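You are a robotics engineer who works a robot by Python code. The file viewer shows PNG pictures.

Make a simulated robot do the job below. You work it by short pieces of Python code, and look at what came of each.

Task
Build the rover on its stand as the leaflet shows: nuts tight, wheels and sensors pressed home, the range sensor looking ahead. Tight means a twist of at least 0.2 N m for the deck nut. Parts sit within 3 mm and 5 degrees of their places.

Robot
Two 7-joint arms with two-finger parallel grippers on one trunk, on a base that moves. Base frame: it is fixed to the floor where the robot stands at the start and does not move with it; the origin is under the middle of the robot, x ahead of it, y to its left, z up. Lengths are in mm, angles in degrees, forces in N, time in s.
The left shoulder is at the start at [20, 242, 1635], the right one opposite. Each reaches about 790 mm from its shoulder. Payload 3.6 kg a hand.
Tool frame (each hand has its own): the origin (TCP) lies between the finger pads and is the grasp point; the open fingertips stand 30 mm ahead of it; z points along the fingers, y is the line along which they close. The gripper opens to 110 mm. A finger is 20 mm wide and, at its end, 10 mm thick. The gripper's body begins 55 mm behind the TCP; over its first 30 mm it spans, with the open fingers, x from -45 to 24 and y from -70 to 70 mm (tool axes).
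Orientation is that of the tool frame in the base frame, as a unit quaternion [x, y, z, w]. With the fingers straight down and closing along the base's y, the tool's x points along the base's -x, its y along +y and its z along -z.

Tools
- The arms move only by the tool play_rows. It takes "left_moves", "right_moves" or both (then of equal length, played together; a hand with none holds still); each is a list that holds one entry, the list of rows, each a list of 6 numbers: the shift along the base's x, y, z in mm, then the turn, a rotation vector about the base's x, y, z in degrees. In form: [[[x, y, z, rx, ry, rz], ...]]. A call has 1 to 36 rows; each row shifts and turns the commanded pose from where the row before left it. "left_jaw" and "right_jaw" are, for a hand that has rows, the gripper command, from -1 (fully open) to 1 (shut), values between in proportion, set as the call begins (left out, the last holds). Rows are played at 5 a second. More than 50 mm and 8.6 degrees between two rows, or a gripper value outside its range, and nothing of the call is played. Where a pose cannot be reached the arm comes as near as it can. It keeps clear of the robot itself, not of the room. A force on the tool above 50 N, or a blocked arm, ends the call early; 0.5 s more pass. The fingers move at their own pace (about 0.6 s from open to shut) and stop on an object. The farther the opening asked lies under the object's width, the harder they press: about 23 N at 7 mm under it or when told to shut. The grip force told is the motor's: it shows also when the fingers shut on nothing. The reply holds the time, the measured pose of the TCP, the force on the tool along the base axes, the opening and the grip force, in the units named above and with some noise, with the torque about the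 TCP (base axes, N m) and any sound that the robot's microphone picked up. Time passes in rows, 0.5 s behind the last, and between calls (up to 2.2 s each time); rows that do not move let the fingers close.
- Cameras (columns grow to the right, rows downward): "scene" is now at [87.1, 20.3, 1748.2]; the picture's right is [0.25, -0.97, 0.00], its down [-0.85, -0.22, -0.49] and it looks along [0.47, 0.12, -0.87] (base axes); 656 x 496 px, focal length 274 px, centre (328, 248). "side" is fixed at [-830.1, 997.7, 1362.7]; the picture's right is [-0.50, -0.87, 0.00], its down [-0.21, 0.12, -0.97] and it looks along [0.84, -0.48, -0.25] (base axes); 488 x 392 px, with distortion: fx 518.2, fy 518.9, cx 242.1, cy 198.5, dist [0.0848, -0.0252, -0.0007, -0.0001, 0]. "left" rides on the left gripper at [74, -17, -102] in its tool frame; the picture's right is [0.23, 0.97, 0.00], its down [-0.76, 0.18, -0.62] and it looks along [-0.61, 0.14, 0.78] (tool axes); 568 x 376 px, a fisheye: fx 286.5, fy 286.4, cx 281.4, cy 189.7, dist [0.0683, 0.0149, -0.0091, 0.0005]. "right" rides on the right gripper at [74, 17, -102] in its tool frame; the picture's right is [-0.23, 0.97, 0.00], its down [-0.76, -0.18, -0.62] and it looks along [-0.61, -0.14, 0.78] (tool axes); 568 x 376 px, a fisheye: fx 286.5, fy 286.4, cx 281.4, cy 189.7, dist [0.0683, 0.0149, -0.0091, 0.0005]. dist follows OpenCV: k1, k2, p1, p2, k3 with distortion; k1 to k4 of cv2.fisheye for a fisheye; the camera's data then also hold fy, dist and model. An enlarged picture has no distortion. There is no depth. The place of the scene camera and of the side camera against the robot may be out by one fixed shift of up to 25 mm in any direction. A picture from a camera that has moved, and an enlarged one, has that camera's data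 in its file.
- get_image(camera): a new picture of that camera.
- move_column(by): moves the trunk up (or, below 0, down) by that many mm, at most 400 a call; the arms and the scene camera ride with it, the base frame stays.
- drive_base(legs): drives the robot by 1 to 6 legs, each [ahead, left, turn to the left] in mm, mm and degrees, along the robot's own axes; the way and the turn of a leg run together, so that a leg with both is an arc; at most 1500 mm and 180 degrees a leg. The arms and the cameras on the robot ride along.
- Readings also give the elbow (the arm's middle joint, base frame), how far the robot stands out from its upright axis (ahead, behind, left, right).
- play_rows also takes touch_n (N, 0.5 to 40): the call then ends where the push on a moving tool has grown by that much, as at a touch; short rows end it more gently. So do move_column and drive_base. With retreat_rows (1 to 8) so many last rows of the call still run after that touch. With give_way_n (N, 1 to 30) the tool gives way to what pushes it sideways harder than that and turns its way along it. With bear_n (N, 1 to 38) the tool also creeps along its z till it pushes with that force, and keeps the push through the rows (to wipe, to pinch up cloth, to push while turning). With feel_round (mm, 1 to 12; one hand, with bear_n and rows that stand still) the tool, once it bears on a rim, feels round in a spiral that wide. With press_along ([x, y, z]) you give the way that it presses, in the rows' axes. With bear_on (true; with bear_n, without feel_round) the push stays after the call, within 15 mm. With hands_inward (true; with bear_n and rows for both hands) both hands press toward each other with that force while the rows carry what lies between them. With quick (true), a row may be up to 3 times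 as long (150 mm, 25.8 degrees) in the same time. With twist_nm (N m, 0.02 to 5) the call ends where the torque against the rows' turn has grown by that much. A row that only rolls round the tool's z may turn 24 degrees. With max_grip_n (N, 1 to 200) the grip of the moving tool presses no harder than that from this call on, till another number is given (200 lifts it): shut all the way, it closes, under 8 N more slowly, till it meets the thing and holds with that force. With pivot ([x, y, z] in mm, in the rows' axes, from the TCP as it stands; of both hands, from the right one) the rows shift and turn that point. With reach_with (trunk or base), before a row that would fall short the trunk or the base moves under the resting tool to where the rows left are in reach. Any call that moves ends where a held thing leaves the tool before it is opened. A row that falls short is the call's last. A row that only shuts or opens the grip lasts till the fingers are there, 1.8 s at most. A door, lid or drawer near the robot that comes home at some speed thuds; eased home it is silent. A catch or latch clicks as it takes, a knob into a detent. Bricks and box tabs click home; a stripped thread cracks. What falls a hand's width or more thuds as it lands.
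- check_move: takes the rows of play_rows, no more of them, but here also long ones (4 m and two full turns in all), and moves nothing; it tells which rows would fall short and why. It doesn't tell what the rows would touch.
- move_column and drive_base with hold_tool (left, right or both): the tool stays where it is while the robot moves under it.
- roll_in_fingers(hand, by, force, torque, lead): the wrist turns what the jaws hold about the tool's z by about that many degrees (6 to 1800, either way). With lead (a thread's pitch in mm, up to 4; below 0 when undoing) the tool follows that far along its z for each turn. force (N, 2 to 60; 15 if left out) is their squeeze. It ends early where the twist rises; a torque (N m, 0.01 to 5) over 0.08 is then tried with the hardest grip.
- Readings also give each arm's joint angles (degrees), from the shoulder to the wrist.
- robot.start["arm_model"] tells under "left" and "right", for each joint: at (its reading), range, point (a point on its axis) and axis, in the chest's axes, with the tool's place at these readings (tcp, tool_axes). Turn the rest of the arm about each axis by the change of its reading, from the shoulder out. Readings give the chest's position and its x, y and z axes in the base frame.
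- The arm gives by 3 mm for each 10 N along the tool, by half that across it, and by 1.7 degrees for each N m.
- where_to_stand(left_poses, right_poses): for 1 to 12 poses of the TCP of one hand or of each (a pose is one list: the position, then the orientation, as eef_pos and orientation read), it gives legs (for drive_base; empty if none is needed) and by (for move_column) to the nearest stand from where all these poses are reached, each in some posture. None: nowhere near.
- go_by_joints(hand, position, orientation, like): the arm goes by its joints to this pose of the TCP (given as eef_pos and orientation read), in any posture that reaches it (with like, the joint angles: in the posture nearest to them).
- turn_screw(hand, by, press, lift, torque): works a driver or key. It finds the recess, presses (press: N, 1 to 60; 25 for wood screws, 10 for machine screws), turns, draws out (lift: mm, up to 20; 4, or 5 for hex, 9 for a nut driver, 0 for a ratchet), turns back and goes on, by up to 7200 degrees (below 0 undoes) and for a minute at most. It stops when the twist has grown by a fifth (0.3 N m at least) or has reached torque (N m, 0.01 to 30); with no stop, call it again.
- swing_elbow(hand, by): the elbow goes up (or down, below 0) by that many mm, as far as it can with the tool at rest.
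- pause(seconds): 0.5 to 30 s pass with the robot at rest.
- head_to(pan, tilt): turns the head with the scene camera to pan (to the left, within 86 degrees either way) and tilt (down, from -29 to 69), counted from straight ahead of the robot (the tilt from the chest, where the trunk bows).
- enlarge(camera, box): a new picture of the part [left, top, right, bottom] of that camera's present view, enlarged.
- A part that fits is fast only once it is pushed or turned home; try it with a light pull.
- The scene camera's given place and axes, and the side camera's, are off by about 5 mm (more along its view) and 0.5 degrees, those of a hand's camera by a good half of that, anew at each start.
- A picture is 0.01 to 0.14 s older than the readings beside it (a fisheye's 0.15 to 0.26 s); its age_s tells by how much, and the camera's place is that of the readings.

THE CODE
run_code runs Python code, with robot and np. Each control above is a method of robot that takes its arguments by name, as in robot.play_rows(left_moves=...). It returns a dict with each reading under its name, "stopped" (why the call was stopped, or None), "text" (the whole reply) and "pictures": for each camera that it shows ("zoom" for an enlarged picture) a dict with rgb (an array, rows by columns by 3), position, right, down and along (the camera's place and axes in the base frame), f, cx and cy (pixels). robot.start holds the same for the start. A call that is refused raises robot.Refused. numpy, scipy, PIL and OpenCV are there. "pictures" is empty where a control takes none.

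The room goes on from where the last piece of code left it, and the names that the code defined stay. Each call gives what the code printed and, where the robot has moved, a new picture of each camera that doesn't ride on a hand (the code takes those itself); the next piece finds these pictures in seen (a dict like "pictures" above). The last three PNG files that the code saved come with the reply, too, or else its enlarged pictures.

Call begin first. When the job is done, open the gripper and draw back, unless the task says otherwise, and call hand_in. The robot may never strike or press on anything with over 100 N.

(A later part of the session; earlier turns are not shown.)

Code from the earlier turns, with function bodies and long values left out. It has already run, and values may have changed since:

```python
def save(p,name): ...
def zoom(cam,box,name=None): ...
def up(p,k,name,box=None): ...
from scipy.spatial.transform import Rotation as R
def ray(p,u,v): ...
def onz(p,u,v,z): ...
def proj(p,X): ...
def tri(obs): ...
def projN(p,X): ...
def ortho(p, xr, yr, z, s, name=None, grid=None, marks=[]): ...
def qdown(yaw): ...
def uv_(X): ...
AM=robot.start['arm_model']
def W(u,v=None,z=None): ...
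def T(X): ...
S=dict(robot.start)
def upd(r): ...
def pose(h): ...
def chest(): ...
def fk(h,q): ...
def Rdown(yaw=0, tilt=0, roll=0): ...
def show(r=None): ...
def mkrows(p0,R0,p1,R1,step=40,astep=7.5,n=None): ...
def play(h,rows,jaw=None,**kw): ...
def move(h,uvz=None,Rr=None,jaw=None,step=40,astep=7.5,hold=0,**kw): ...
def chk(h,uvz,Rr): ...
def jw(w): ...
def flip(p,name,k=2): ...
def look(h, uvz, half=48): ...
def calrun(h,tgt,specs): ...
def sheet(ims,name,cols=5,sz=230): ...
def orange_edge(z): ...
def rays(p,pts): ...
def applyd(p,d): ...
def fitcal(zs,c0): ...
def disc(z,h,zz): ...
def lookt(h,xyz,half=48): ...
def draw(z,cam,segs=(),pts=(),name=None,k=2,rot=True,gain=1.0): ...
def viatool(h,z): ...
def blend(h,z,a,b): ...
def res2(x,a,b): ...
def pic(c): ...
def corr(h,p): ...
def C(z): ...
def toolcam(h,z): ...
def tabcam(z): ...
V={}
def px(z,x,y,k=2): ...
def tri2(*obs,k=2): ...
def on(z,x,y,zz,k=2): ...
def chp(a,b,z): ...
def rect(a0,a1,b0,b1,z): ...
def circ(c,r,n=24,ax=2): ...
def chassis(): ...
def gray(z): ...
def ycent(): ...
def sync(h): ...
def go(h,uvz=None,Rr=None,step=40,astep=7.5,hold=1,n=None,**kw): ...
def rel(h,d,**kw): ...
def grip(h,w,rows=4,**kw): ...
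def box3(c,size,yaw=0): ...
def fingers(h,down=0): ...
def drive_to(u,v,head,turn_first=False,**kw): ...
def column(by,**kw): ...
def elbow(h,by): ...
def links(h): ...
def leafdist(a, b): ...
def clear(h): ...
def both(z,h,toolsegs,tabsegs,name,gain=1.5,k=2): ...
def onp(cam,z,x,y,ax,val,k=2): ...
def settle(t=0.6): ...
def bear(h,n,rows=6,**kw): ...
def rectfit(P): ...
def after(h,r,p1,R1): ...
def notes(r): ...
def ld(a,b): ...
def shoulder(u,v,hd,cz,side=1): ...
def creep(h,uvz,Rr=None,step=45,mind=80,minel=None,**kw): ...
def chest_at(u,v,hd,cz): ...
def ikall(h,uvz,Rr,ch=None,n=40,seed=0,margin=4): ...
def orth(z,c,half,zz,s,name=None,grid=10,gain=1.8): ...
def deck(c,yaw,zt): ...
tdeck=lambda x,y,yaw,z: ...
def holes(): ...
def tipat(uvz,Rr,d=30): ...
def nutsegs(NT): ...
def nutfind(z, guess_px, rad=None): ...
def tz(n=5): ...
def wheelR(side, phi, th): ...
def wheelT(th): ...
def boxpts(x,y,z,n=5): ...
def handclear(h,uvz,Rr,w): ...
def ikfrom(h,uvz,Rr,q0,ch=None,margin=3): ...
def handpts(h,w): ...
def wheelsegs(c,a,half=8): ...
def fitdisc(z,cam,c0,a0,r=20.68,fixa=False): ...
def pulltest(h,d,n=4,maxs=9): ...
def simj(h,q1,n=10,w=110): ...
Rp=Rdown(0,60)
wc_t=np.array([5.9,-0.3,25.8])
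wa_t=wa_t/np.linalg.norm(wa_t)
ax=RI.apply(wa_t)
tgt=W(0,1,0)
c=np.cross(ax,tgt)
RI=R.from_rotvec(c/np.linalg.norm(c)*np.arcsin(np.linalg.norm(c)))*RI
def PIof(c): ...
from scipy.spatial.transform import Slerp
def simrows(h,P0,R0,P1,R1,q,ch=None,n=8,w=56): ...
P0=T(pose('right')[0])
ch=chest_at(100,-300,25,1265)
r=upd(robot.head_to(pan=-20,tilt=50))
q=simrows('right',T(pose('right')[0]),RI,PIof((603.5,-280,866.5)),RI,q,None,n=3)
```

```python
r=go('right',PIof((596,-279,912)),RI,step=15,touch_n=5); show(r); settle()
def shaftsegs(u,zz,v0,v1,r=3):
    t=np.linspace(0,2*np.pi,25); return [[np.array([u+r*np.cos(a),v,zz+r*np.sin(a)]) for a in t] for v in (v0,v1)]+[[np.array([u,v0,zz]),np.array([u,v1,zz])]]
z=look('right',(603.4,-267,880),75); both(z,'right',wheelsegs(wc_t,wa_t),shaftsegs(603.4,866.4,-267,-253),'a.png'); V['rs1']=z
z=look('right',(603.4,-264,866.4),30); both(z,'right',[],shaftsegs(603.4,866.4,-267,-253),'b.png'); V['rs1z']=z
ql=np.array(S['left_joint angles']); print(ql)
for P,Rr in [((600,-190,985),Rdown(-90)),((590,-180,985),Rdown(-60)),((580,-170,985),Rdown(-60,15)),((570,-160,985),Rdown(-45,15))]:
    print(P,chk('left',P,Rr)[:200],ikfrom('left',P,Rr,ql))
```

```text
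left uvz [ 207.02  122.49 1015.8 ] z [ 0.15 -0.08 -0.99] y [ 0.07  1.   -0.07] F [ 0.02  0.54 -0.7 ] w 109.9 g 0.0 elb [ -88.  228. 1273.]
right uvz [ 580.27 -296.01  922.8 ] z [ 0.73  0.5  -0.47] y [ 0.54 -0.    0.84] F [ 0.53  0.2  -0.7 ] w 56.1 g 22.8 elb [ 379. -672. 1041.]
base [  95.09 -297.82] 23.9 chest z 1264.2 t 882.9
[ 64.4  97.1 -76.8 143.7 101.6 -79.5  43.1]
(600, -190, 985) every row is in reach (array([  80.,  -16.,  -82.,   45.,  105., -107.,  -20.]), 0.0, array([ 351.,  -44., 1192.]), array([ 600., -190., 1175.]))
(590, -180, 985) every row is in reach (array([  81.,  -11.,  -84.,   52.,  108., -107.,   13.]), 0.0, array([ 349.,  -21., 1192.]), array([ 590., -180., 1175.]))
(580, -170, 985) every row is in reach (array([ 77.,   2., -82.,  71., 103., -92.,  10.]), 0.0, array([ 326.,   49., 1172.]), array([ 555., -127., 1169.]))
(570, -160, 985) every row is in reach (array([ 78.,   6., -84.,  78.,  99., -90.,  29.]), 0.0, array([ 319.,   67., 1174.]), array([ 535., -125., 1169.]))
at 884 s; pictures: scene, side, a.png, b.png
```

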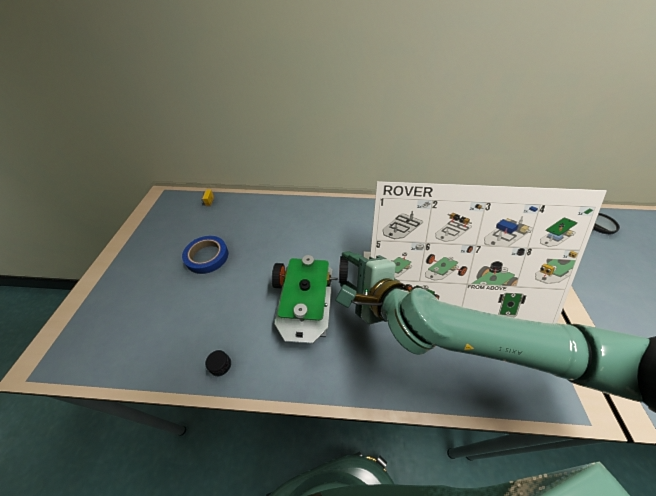

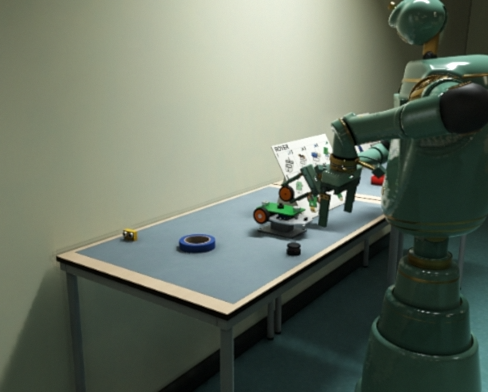

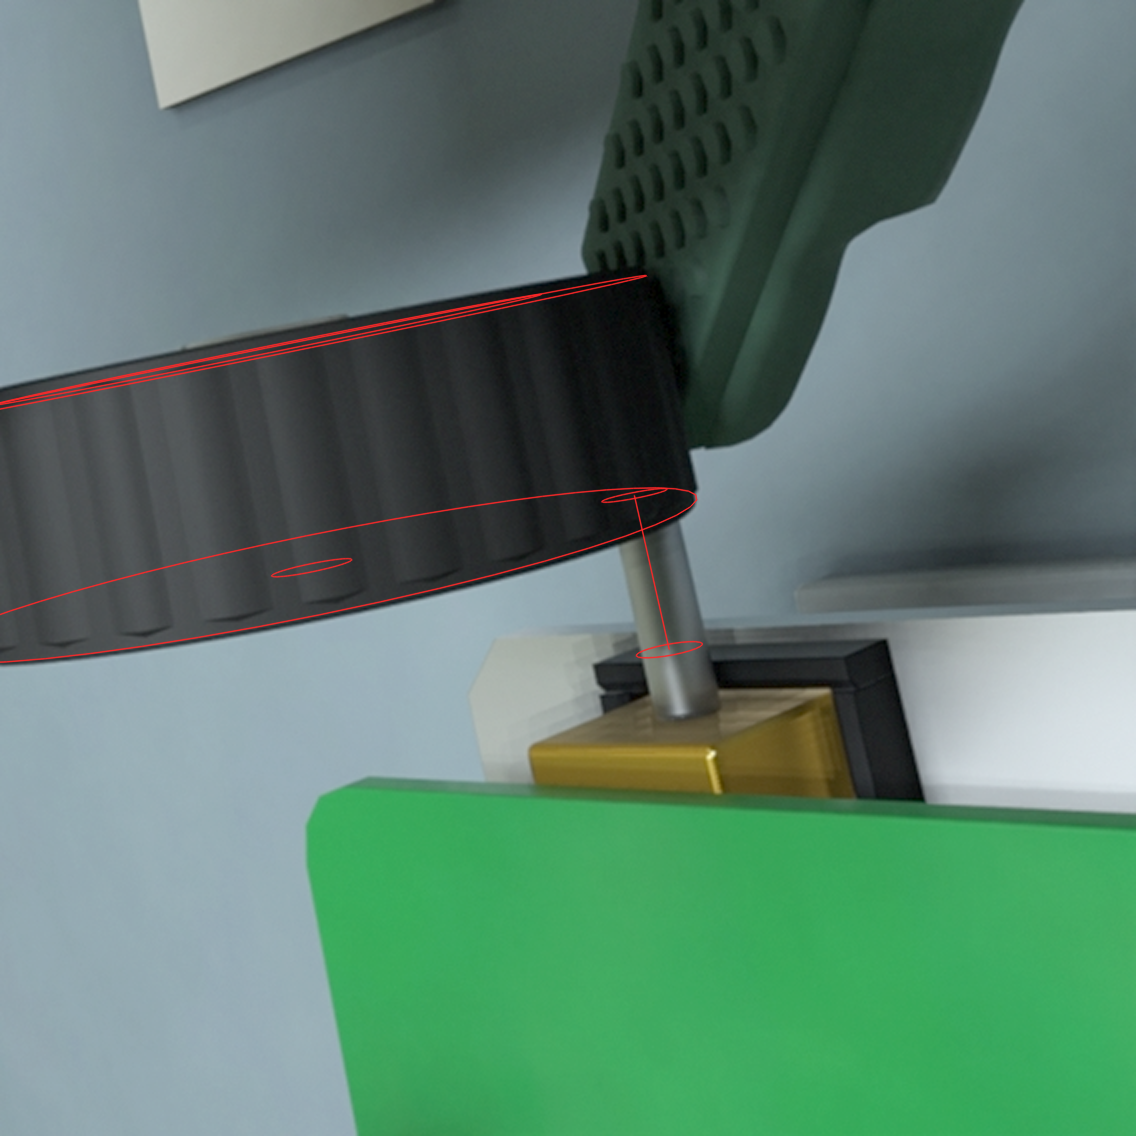

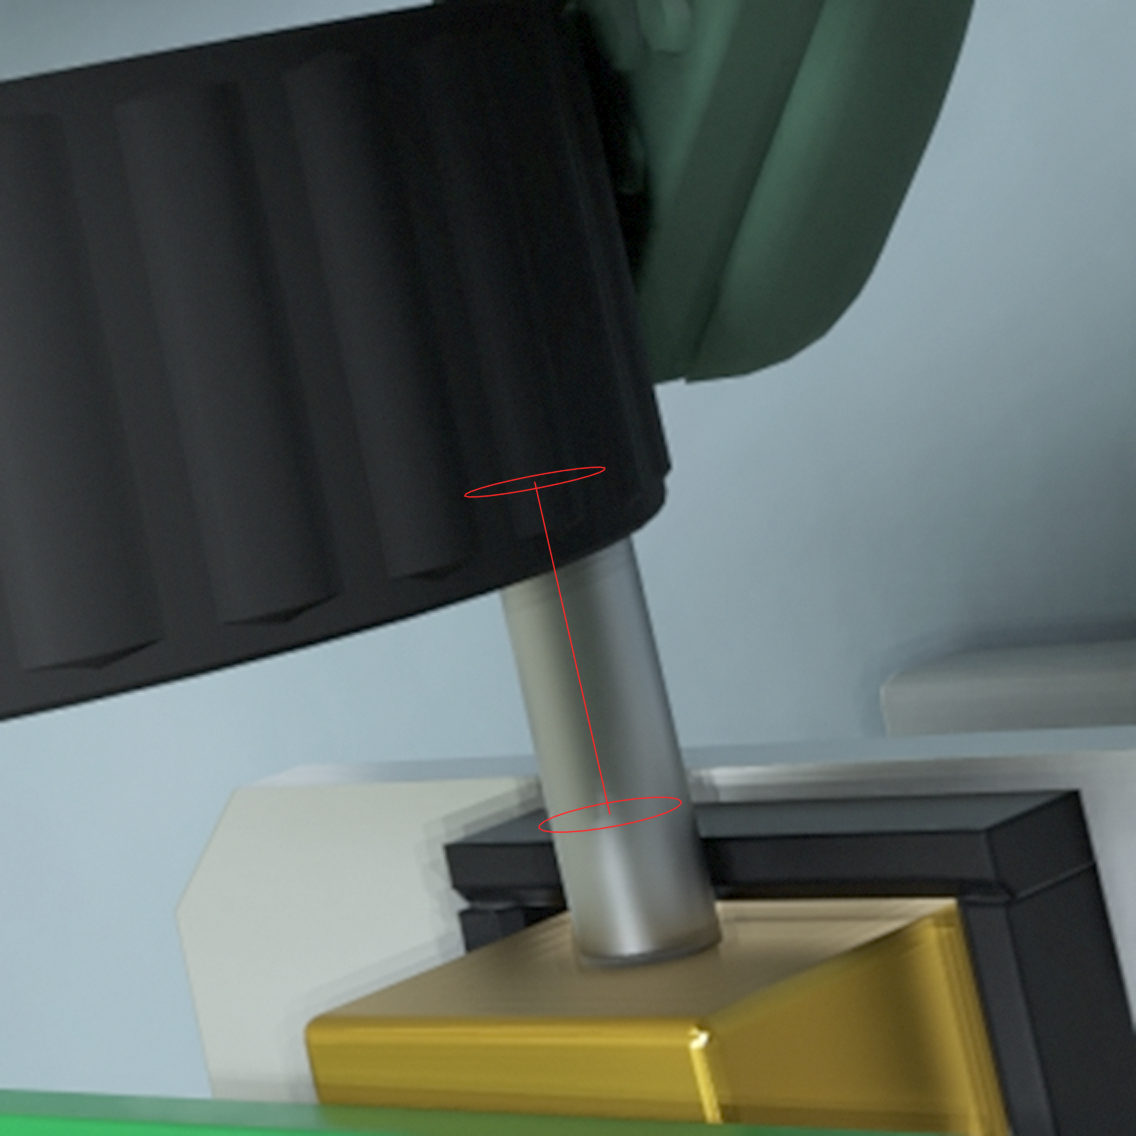

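```python
r=go('left',(400,0,1010),Rdown(-30),step=35); r=go('left',(590,-180,990),Rdown(-65),step=30,touch_n=None) if False else go('left',(590,-180,990),Rdown(-65),step=30); show(r); settle()
def wheelnow(h='right'):
    P,Rr=pose(h); return T(P+Rr.apply(wc_t)),T(Rr.apply(wa_t))
c,a=wheelnow(); print(c,a)
z=look('left',(600,-270,890),60); draw(z,tabcam(z),wheelsegs(c,a)+shaftsegs(603.4,866.4,-267,-253),name='a.png',gain=1.5); V['ls1']=z
flip(pic('left'),'b.png')
```

```text
left uvz [ 589.98 -180.03  989.3 ] z [-0.01 -0.   -1.  ] y [ 0.91  0.42 -0.01] F [-0.07 -0.41 -0.5 ] w 109.9 g 0.1 elb [ 343.  -25. 1183.]
right uvz [ 580.36 -296.05  922.9 ] z [ 0.73  0.5  -0.47] y [ 0.54 -0.    0.84] F [-0.32  1.24  0.7 ] w 56.1 g 22.8 elb [ 379. -672. 1041.]
base [  95.09 -297.82] 23.9 chest z 1263.7 t 888.8
[ 596.55 -277.96  912.13] [ 0.01  1.   -0.  ]
at 889 s; pictures: scene, side, a.png, b.png
```

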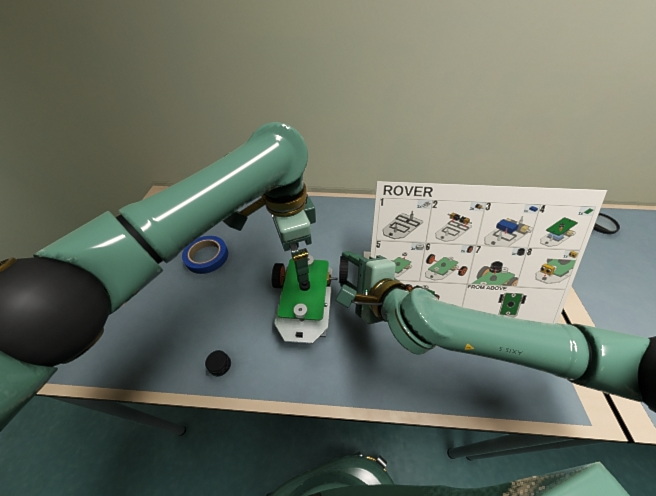

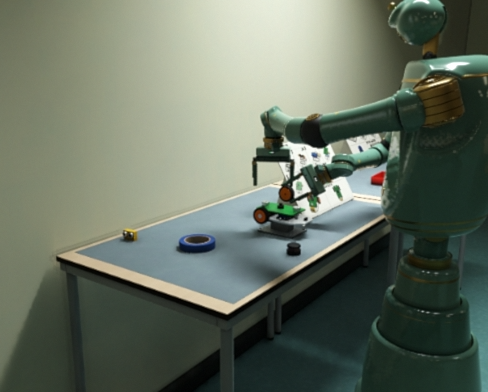

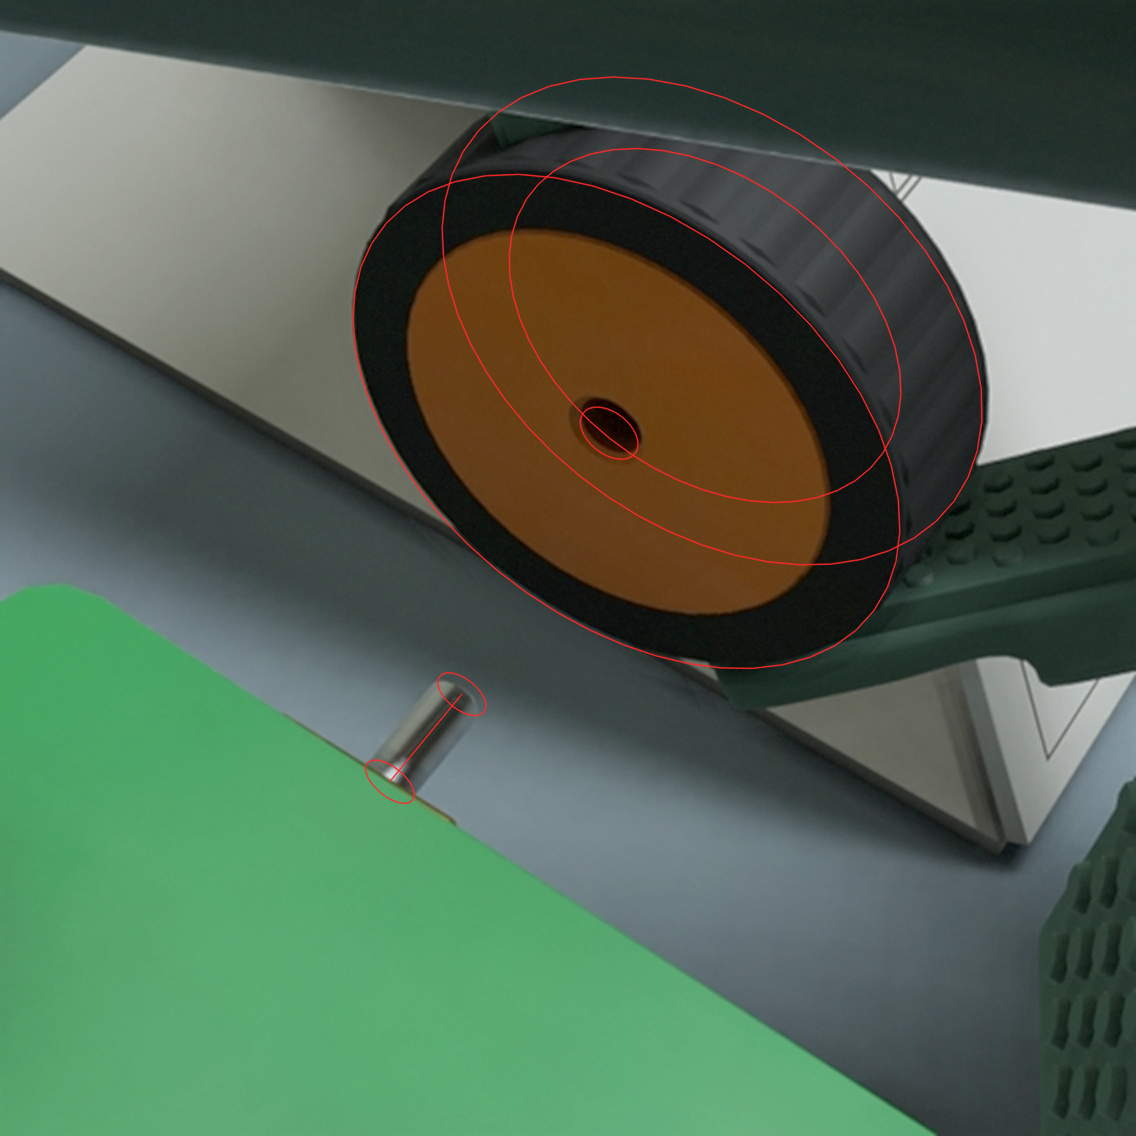

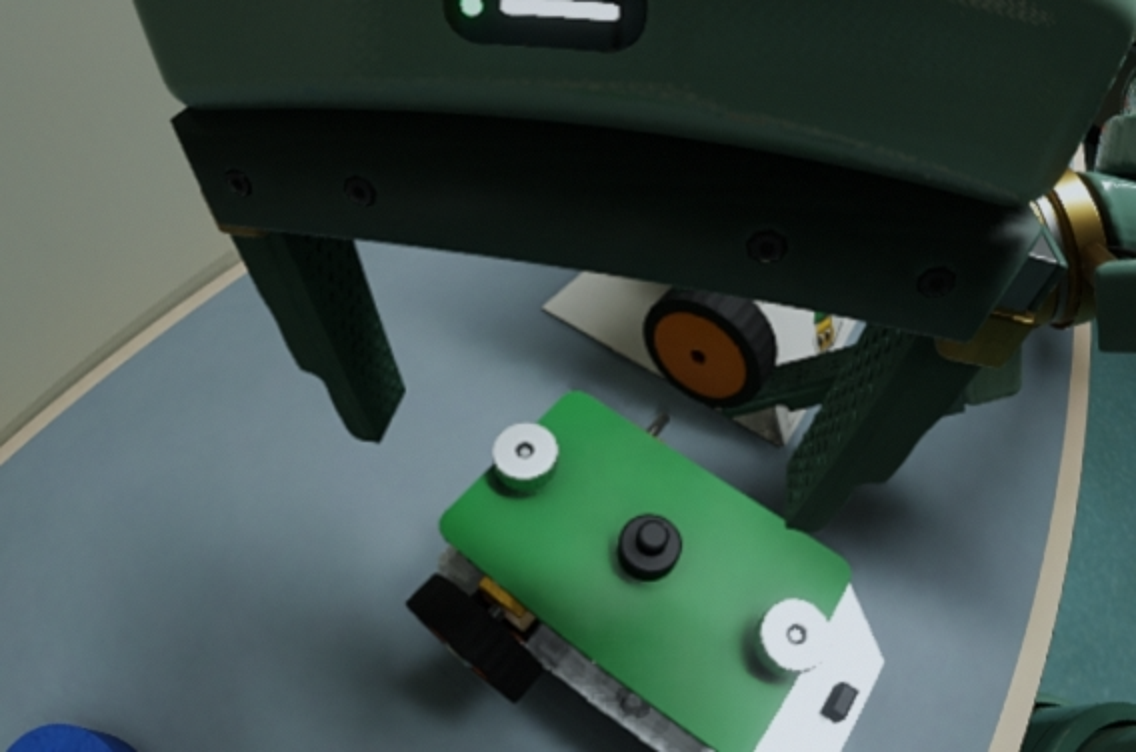

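```python
r=go('right',PIof((603.4,-279.5,866.2)),RI,step=5,touch_n=4); show(r); notes(r); settle()
def wviews():
    c,a=wheelnow(); print('wheel',c,a)
    z=look('left',(603,-268,866),36); draw(z,tabcam(z),wheelsegs(c,a)+shaftsegs(603.4,866.4,-266.3,-253),name='a.png',gain=1.8); V['ls2']=z
    z=look('right',(603.4,-268,866),50); both(z,'right',wheelsegs(wc_t,wa_t),shaftsegs(603.4,866.4,-266.3,-253),'b.png'); V['rs2']=z
wviews(); clear('right')
```

```text
left uvz [ 589.93 -179.9   989.3 ] z [-0.01 -0.   -1.  ] y [ 0.91  0.42 -0.01] F [-0.53  0.78  0.  ] w 109.9 g 0.0 elb [ 346.  -27. 1180.]
right uvz [ 587.13 -298.3   876.4 ] z [ 0.72  0.51 -0.47] y [0.55 0.   0.84] F [ 0.24 -0.44  0.7 ] w 56.1 g 22.7 elb [ 366. -662. 1027.]
base [  95.09 -297.82] 23.9 chest z 1263.7 t 892.0
wheel [ 602.98 -280.13  865.45] [-0.  1. -0.]
right shoulder [ 243. -500. 1262.] elbow [ 367. -667. 1028.] wrist [ 450. -396.  967.] leaf dist upper/fore/hand 271 168 31 [11.4, 44.6, -49.6, 114.2, 142.7, 51.3, -15.5]
at 893 s; pictures: scene, side, a.png, b.png
```

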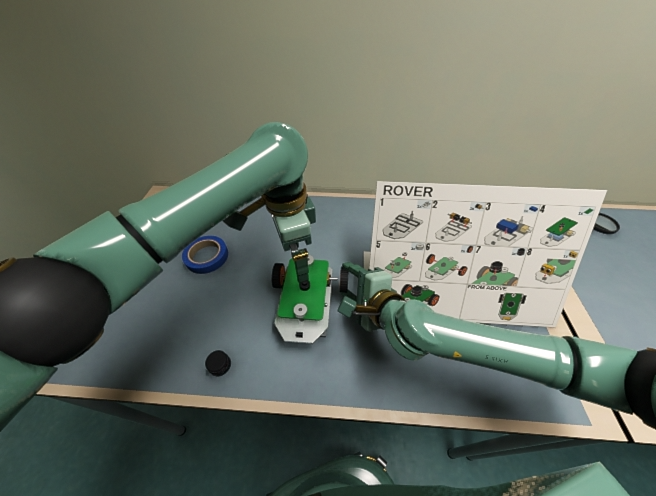

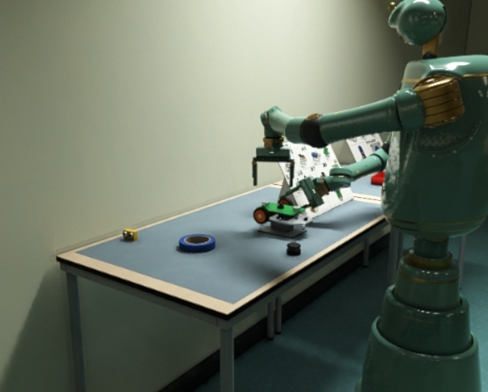

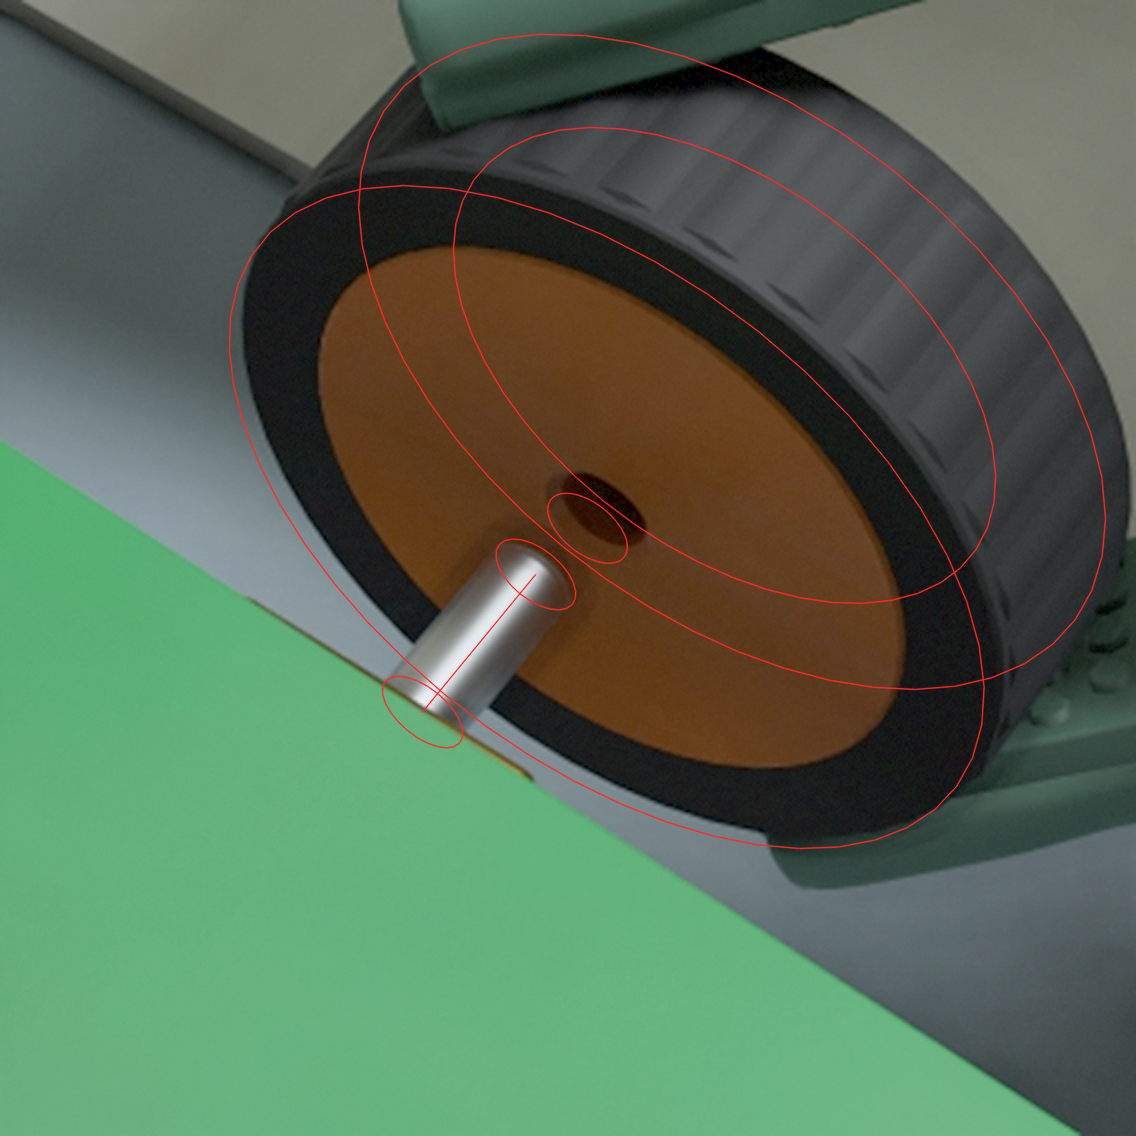

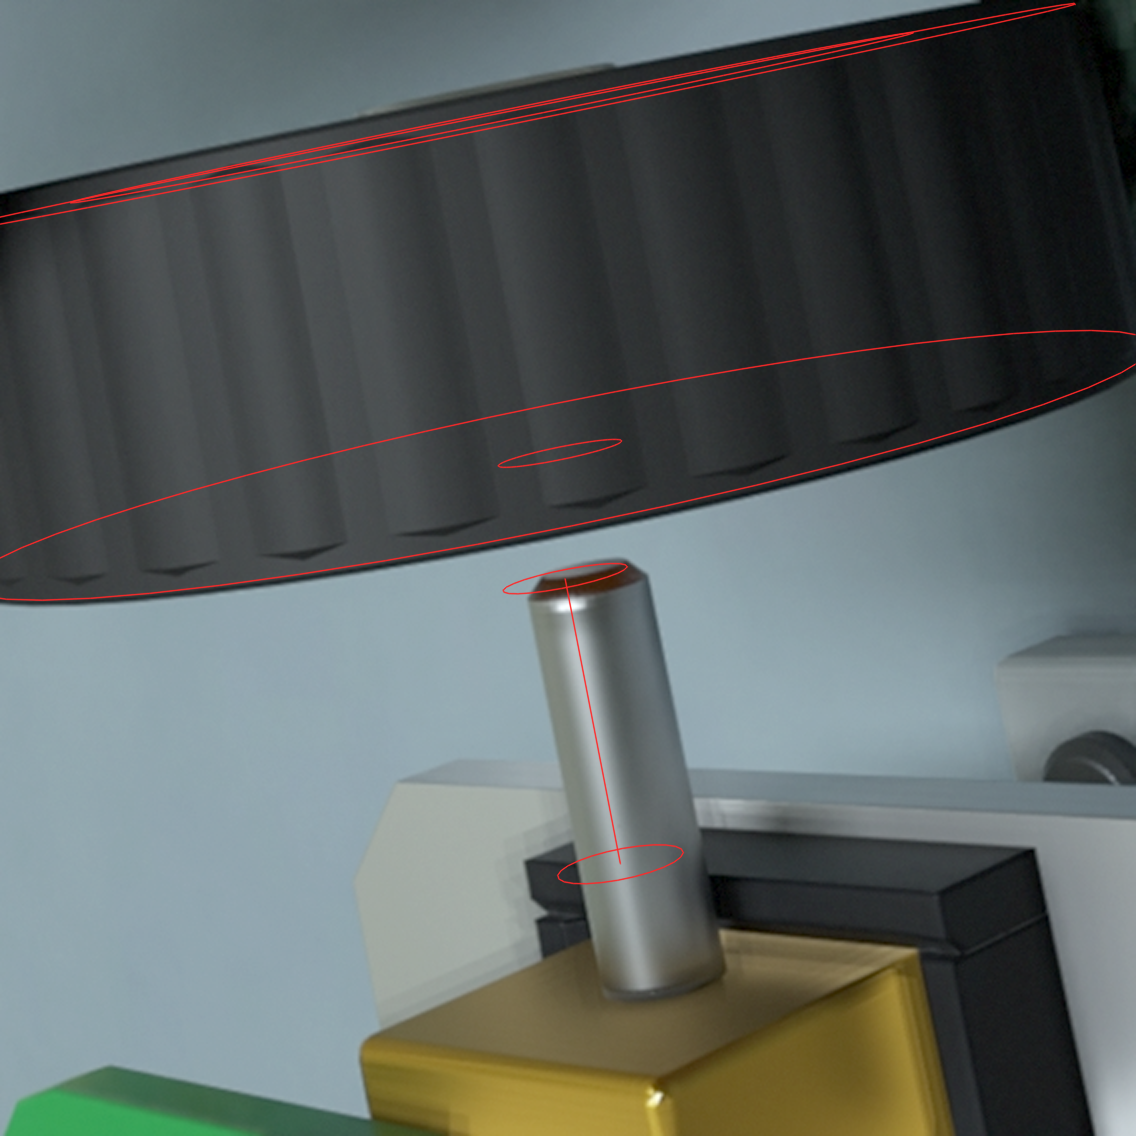

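```python
r=go('right',PIof((603.4,-264.5,865.4)),RI,step=1.0,touch_n=4); show(r); notes(r); settle(); print(T(S['right_contact_force']),T(S['right_wrist_torque']))
wviews()
```

```text
STOPPED: stopped in row 12 (right hand): the force on the tool changed by as much as was asked; the commanded pose now lies on the row's line, as far along as the tool got
STOPPED: stopped in row 12 (right hand): the force on the tool changed by as much as was asked; the commanded pose now lies on the row's line, as far along as the tool got
left uvz [ 590.1  -179.76  989.3 ] z [-0.01 -0.   -1.  ] y [ 0.91  0.42 -0.01] F [ 0.19 -0.3  -0.6 ] w 109.9 g 0.0 elb [ 346.  -27. 1180.]
right uvz [ 587.41 -287.59  877.5 ] z [ 0.72  0.5  -0.47] y [0.55 0.   0.84] F [-0.25  0.66 -3.4 ] w 56.1 g 22.3 elb [ 372. -653. 1023.]
base [  94.99 -297.78] 23.9 chest z 1264.9 t 895.4
[ 0.21  0.23 -2.4 ] [-0.07  0.01  0.04]
wheel [ 603.42 -269.61  866.64] [-0.  1. -0.]
at 896 s; pictures: scene, side, a.png, b.png
```

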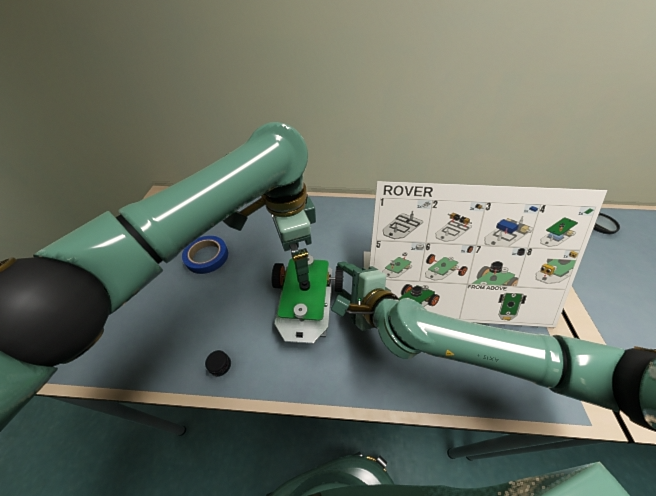

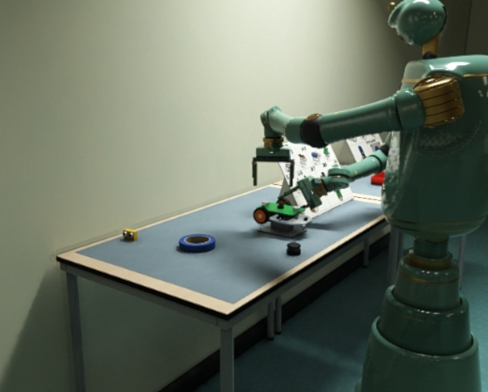

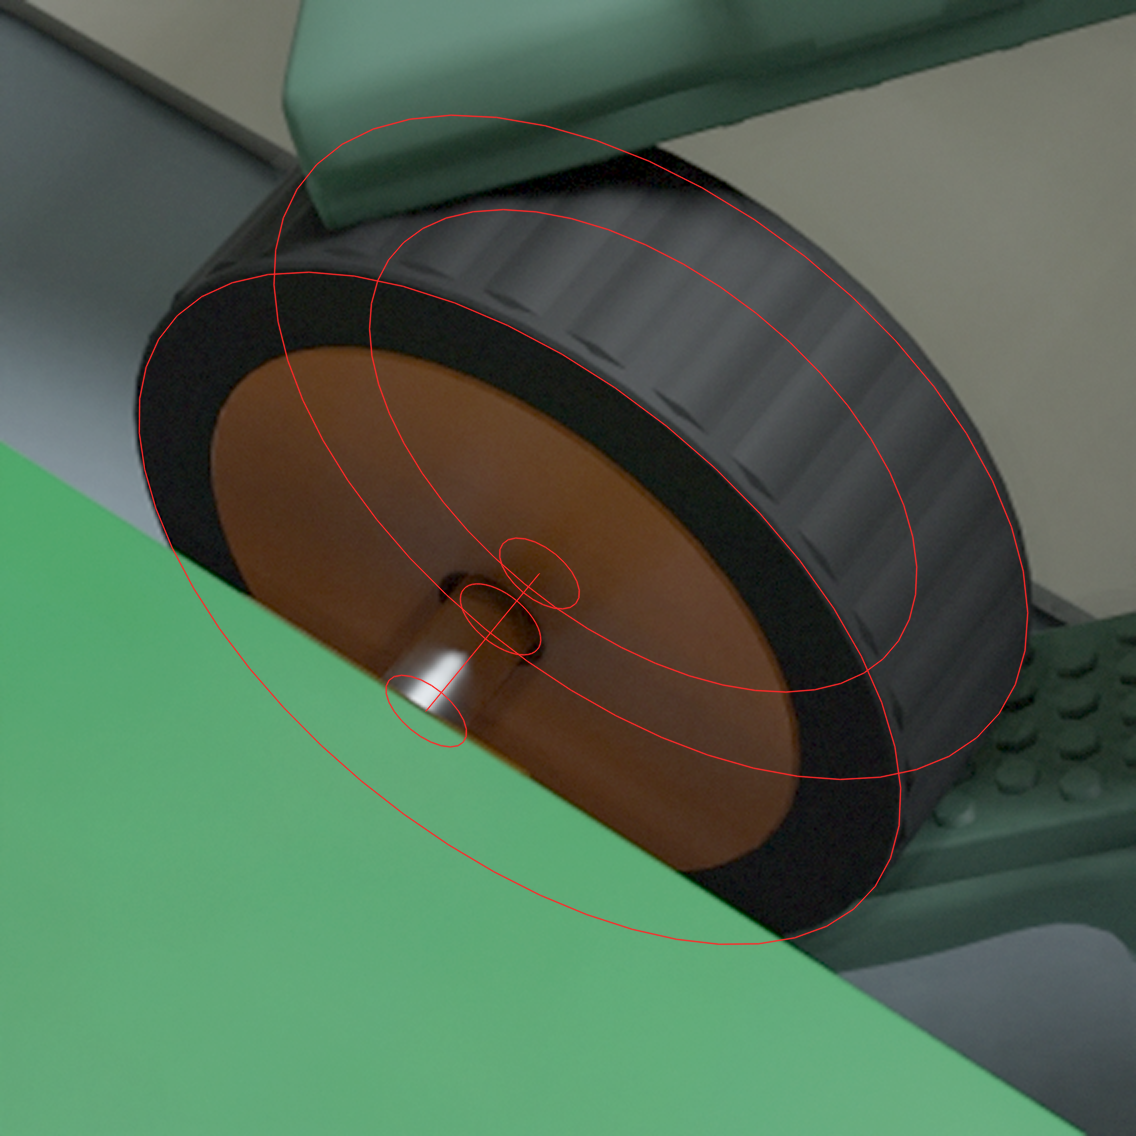

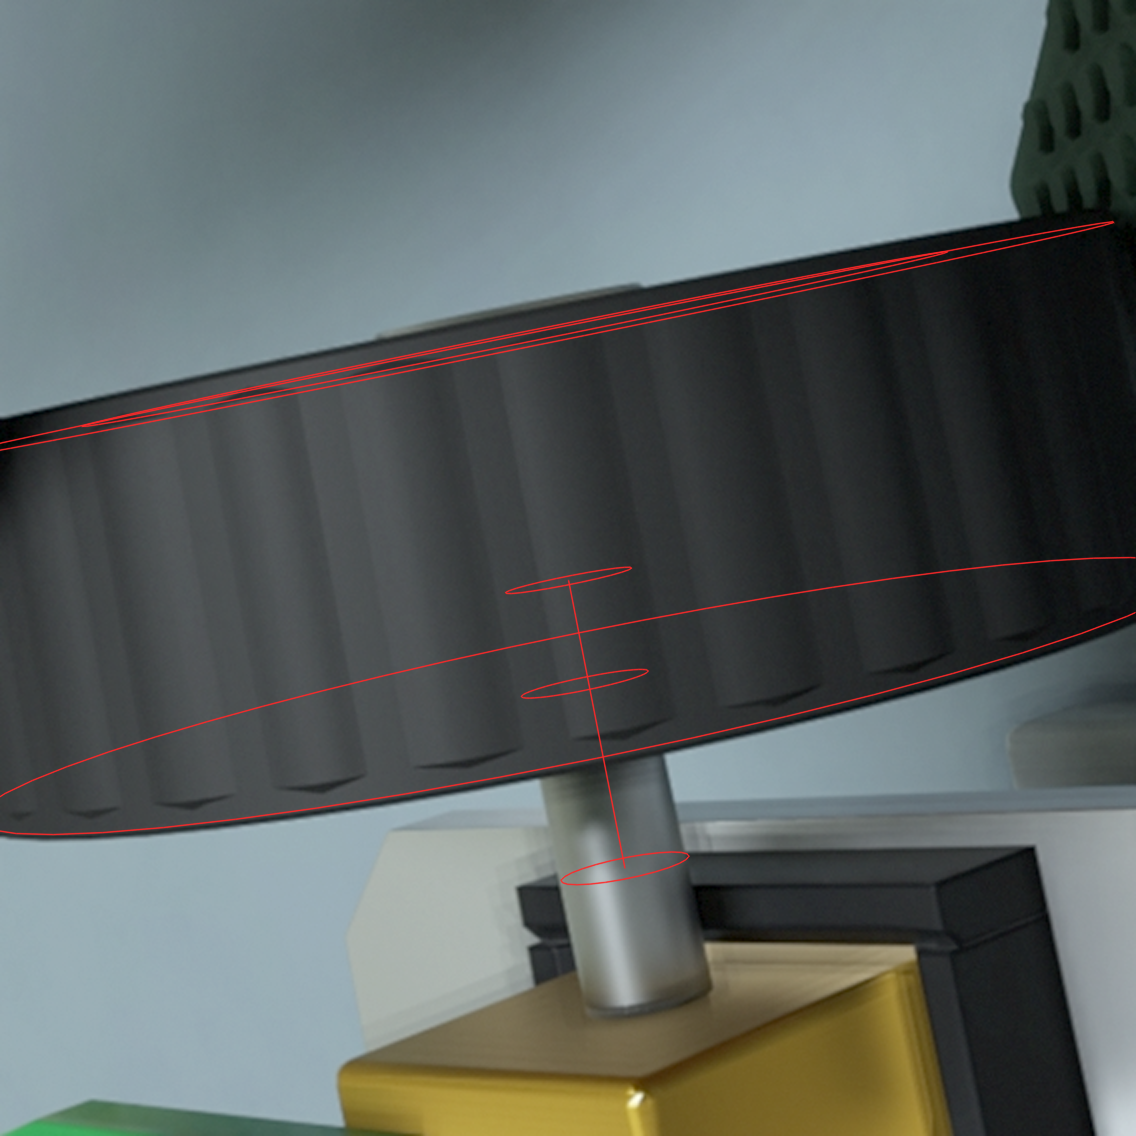

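```python
r=rel('right',[0,0,-0.8],n=1); settle(); print(wheelnow()[0],T(S['right_contact_force']))
r=rel('right',[0,6,0],step=1.0,touch_n=4); notes(r); settle(); print(wheelnow()[0],T(S['right_contact_force']),T(S['right_wrist_torque']))
r=bear('right',12,12,press_along=list(W(0,1,0))); print(r['text'][-600:]); print(wheelnow())
wviews()
```

```text
[ 605.24 -270.74  865.17] [-0.33  0.48 -0.9 ]
[ 605.17 -266.22  865.47] [ 0.58  0.07 -1.2 ] [0.01 0.03 0.  ]
  > heard: snap
bear [ 587.66 -278.17  877.1 ] F [ -1.4  -11.75  -0.2 ] M [-0.26  0.03 -0.04] w 56.1
ight_mean force: [3.52, -9.46, -0.33]
right_wrist_torque: [-0.25, -0.08, -0.04]
right_grip_width: 56.1
right_grasp_force: 23.0
right_joint angles: [14.0, 41.2, -51.2, 112.6, 142.8, 54.2, -18.7]
right_elbow: [598.6, -439.3, 1016.3]
right joints allow a turn about the tool's z of: [240.0, -210.0]
trunk travel left (down, up): [-378.0, 385.0]
robot x, y, heading: [208.0, -233.4, 47.9]
stands out: [569.0, 315.0, 304.0, 507.0]
chest position: [231.1, -210.3, 1265.0]
chest axes: [[0.6661, 0.7408, -0.0867], [-0.7435, 0.6687, 0.0013], [0.0589, 0.0636, 0.9962]]
head pan, tilt: [-20.1, 50.0]
heard: snap
(array([ 603.66, -260.24,  866.01]), array([ 0.  ,  1.  , -0.01]))
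wheel [ 603.66 -260.24  866.01] [ 0.    1.   -0.01]
at 903 s; pictures: scene, side, a.png, b.png
```

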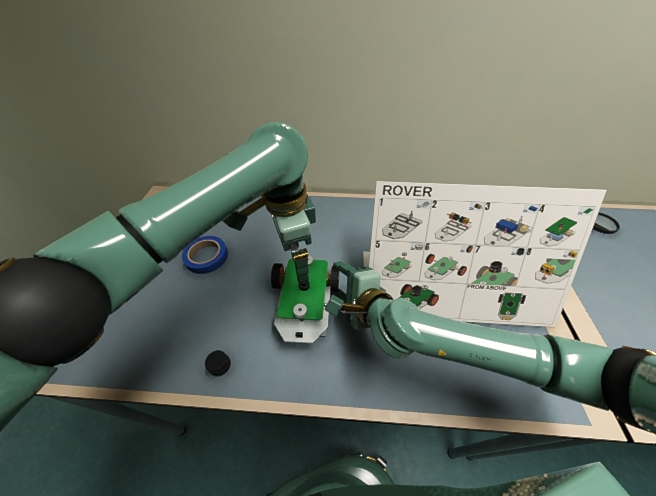

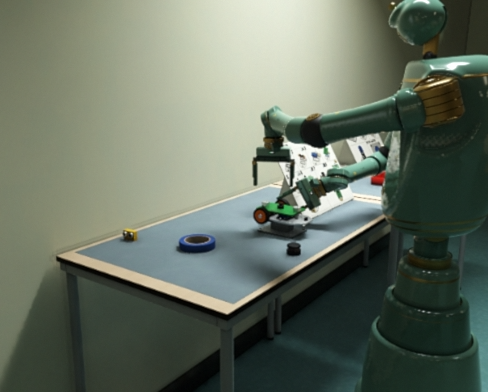

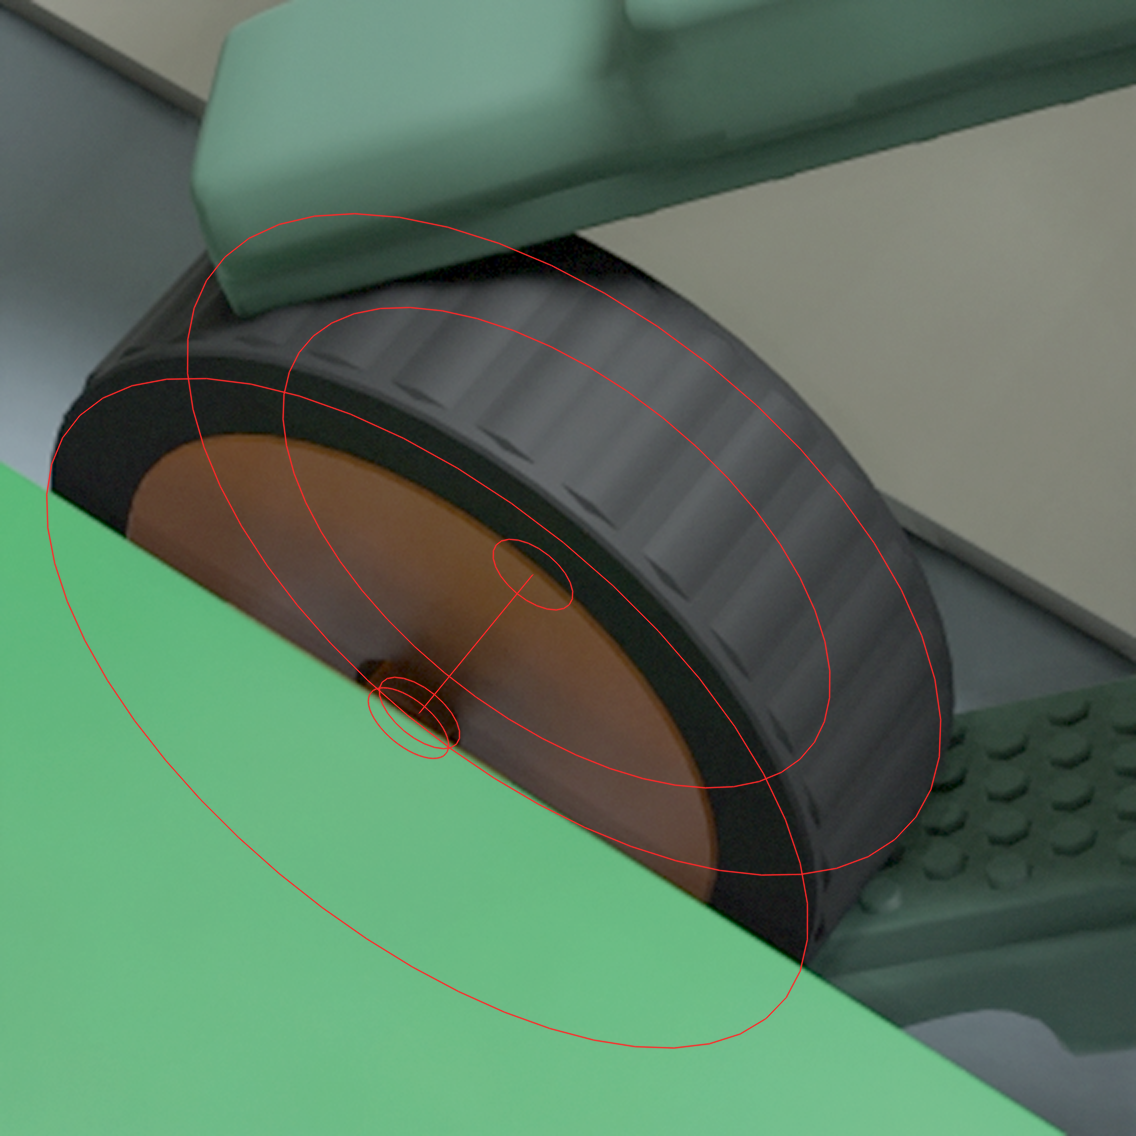

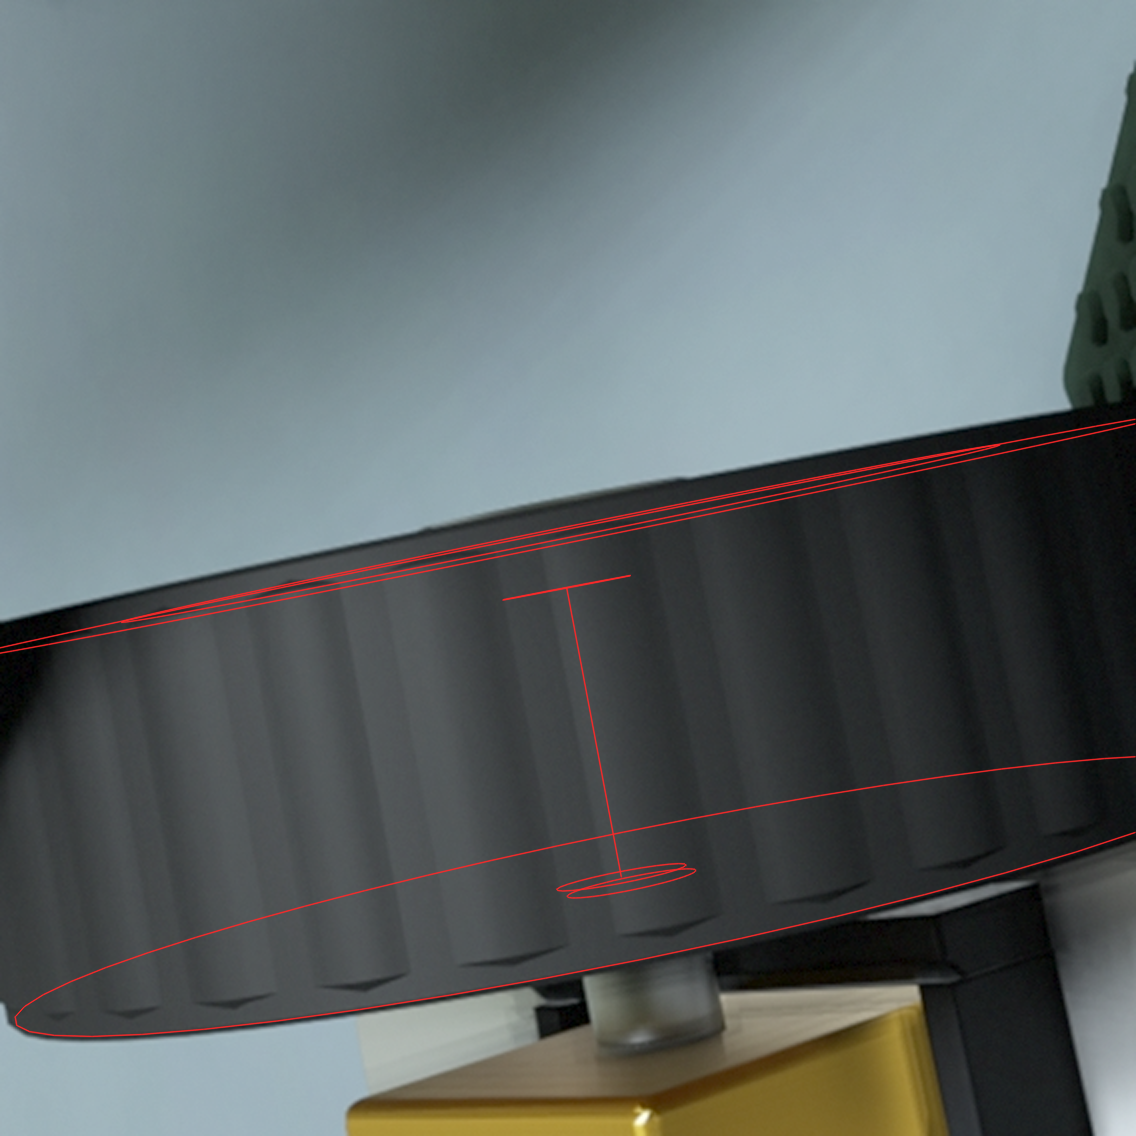

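```python
settle(); print(T(S['right_contact_force']), wheelnow()[0])
k=pulltest('right',[0,-1,0],n=3,maxs=8); print(wheelnow()[0])
z=look('right',(603.4,-255,866),40); both(z,'right',wheelsegs(wc_t,wa_t),[],'b.png')
```

```text
[ -0.38 -11.43  -1.2 ] [ 603.79 -260.19  866.11]
1 [-0.45 -0.02 -0.2 ] [ 0.55 -8.52 -0.16]
2 [-0.17 -0.14 -0.2 ] [-0.21 -6.94 -0.03]
3 [-0.36 -0.06 -0.3 ] [ 0.55 -6.39 -0.34]
4 [ 0.14 -2.14 -0.3 ] [ 1.1  -3.37 -1.4 ]
5 [ 0.1  -2.23  0.  ] [ 0.18 -1.23 -2.03]
6 [ 0.1  -2.23  0.  ] [ 0.53 -0.23 -2.34]
7 [ 0.12 -3.67 -0.2 ] [-0.5   0.48 -1.6 ]
8 [ 0.41 -4.23 -0.3 ] [-0.98  1.58 -2.22]
[ 604.13 -264.26  865.96]
at 911 s; pictures: scene, side, b.png
```

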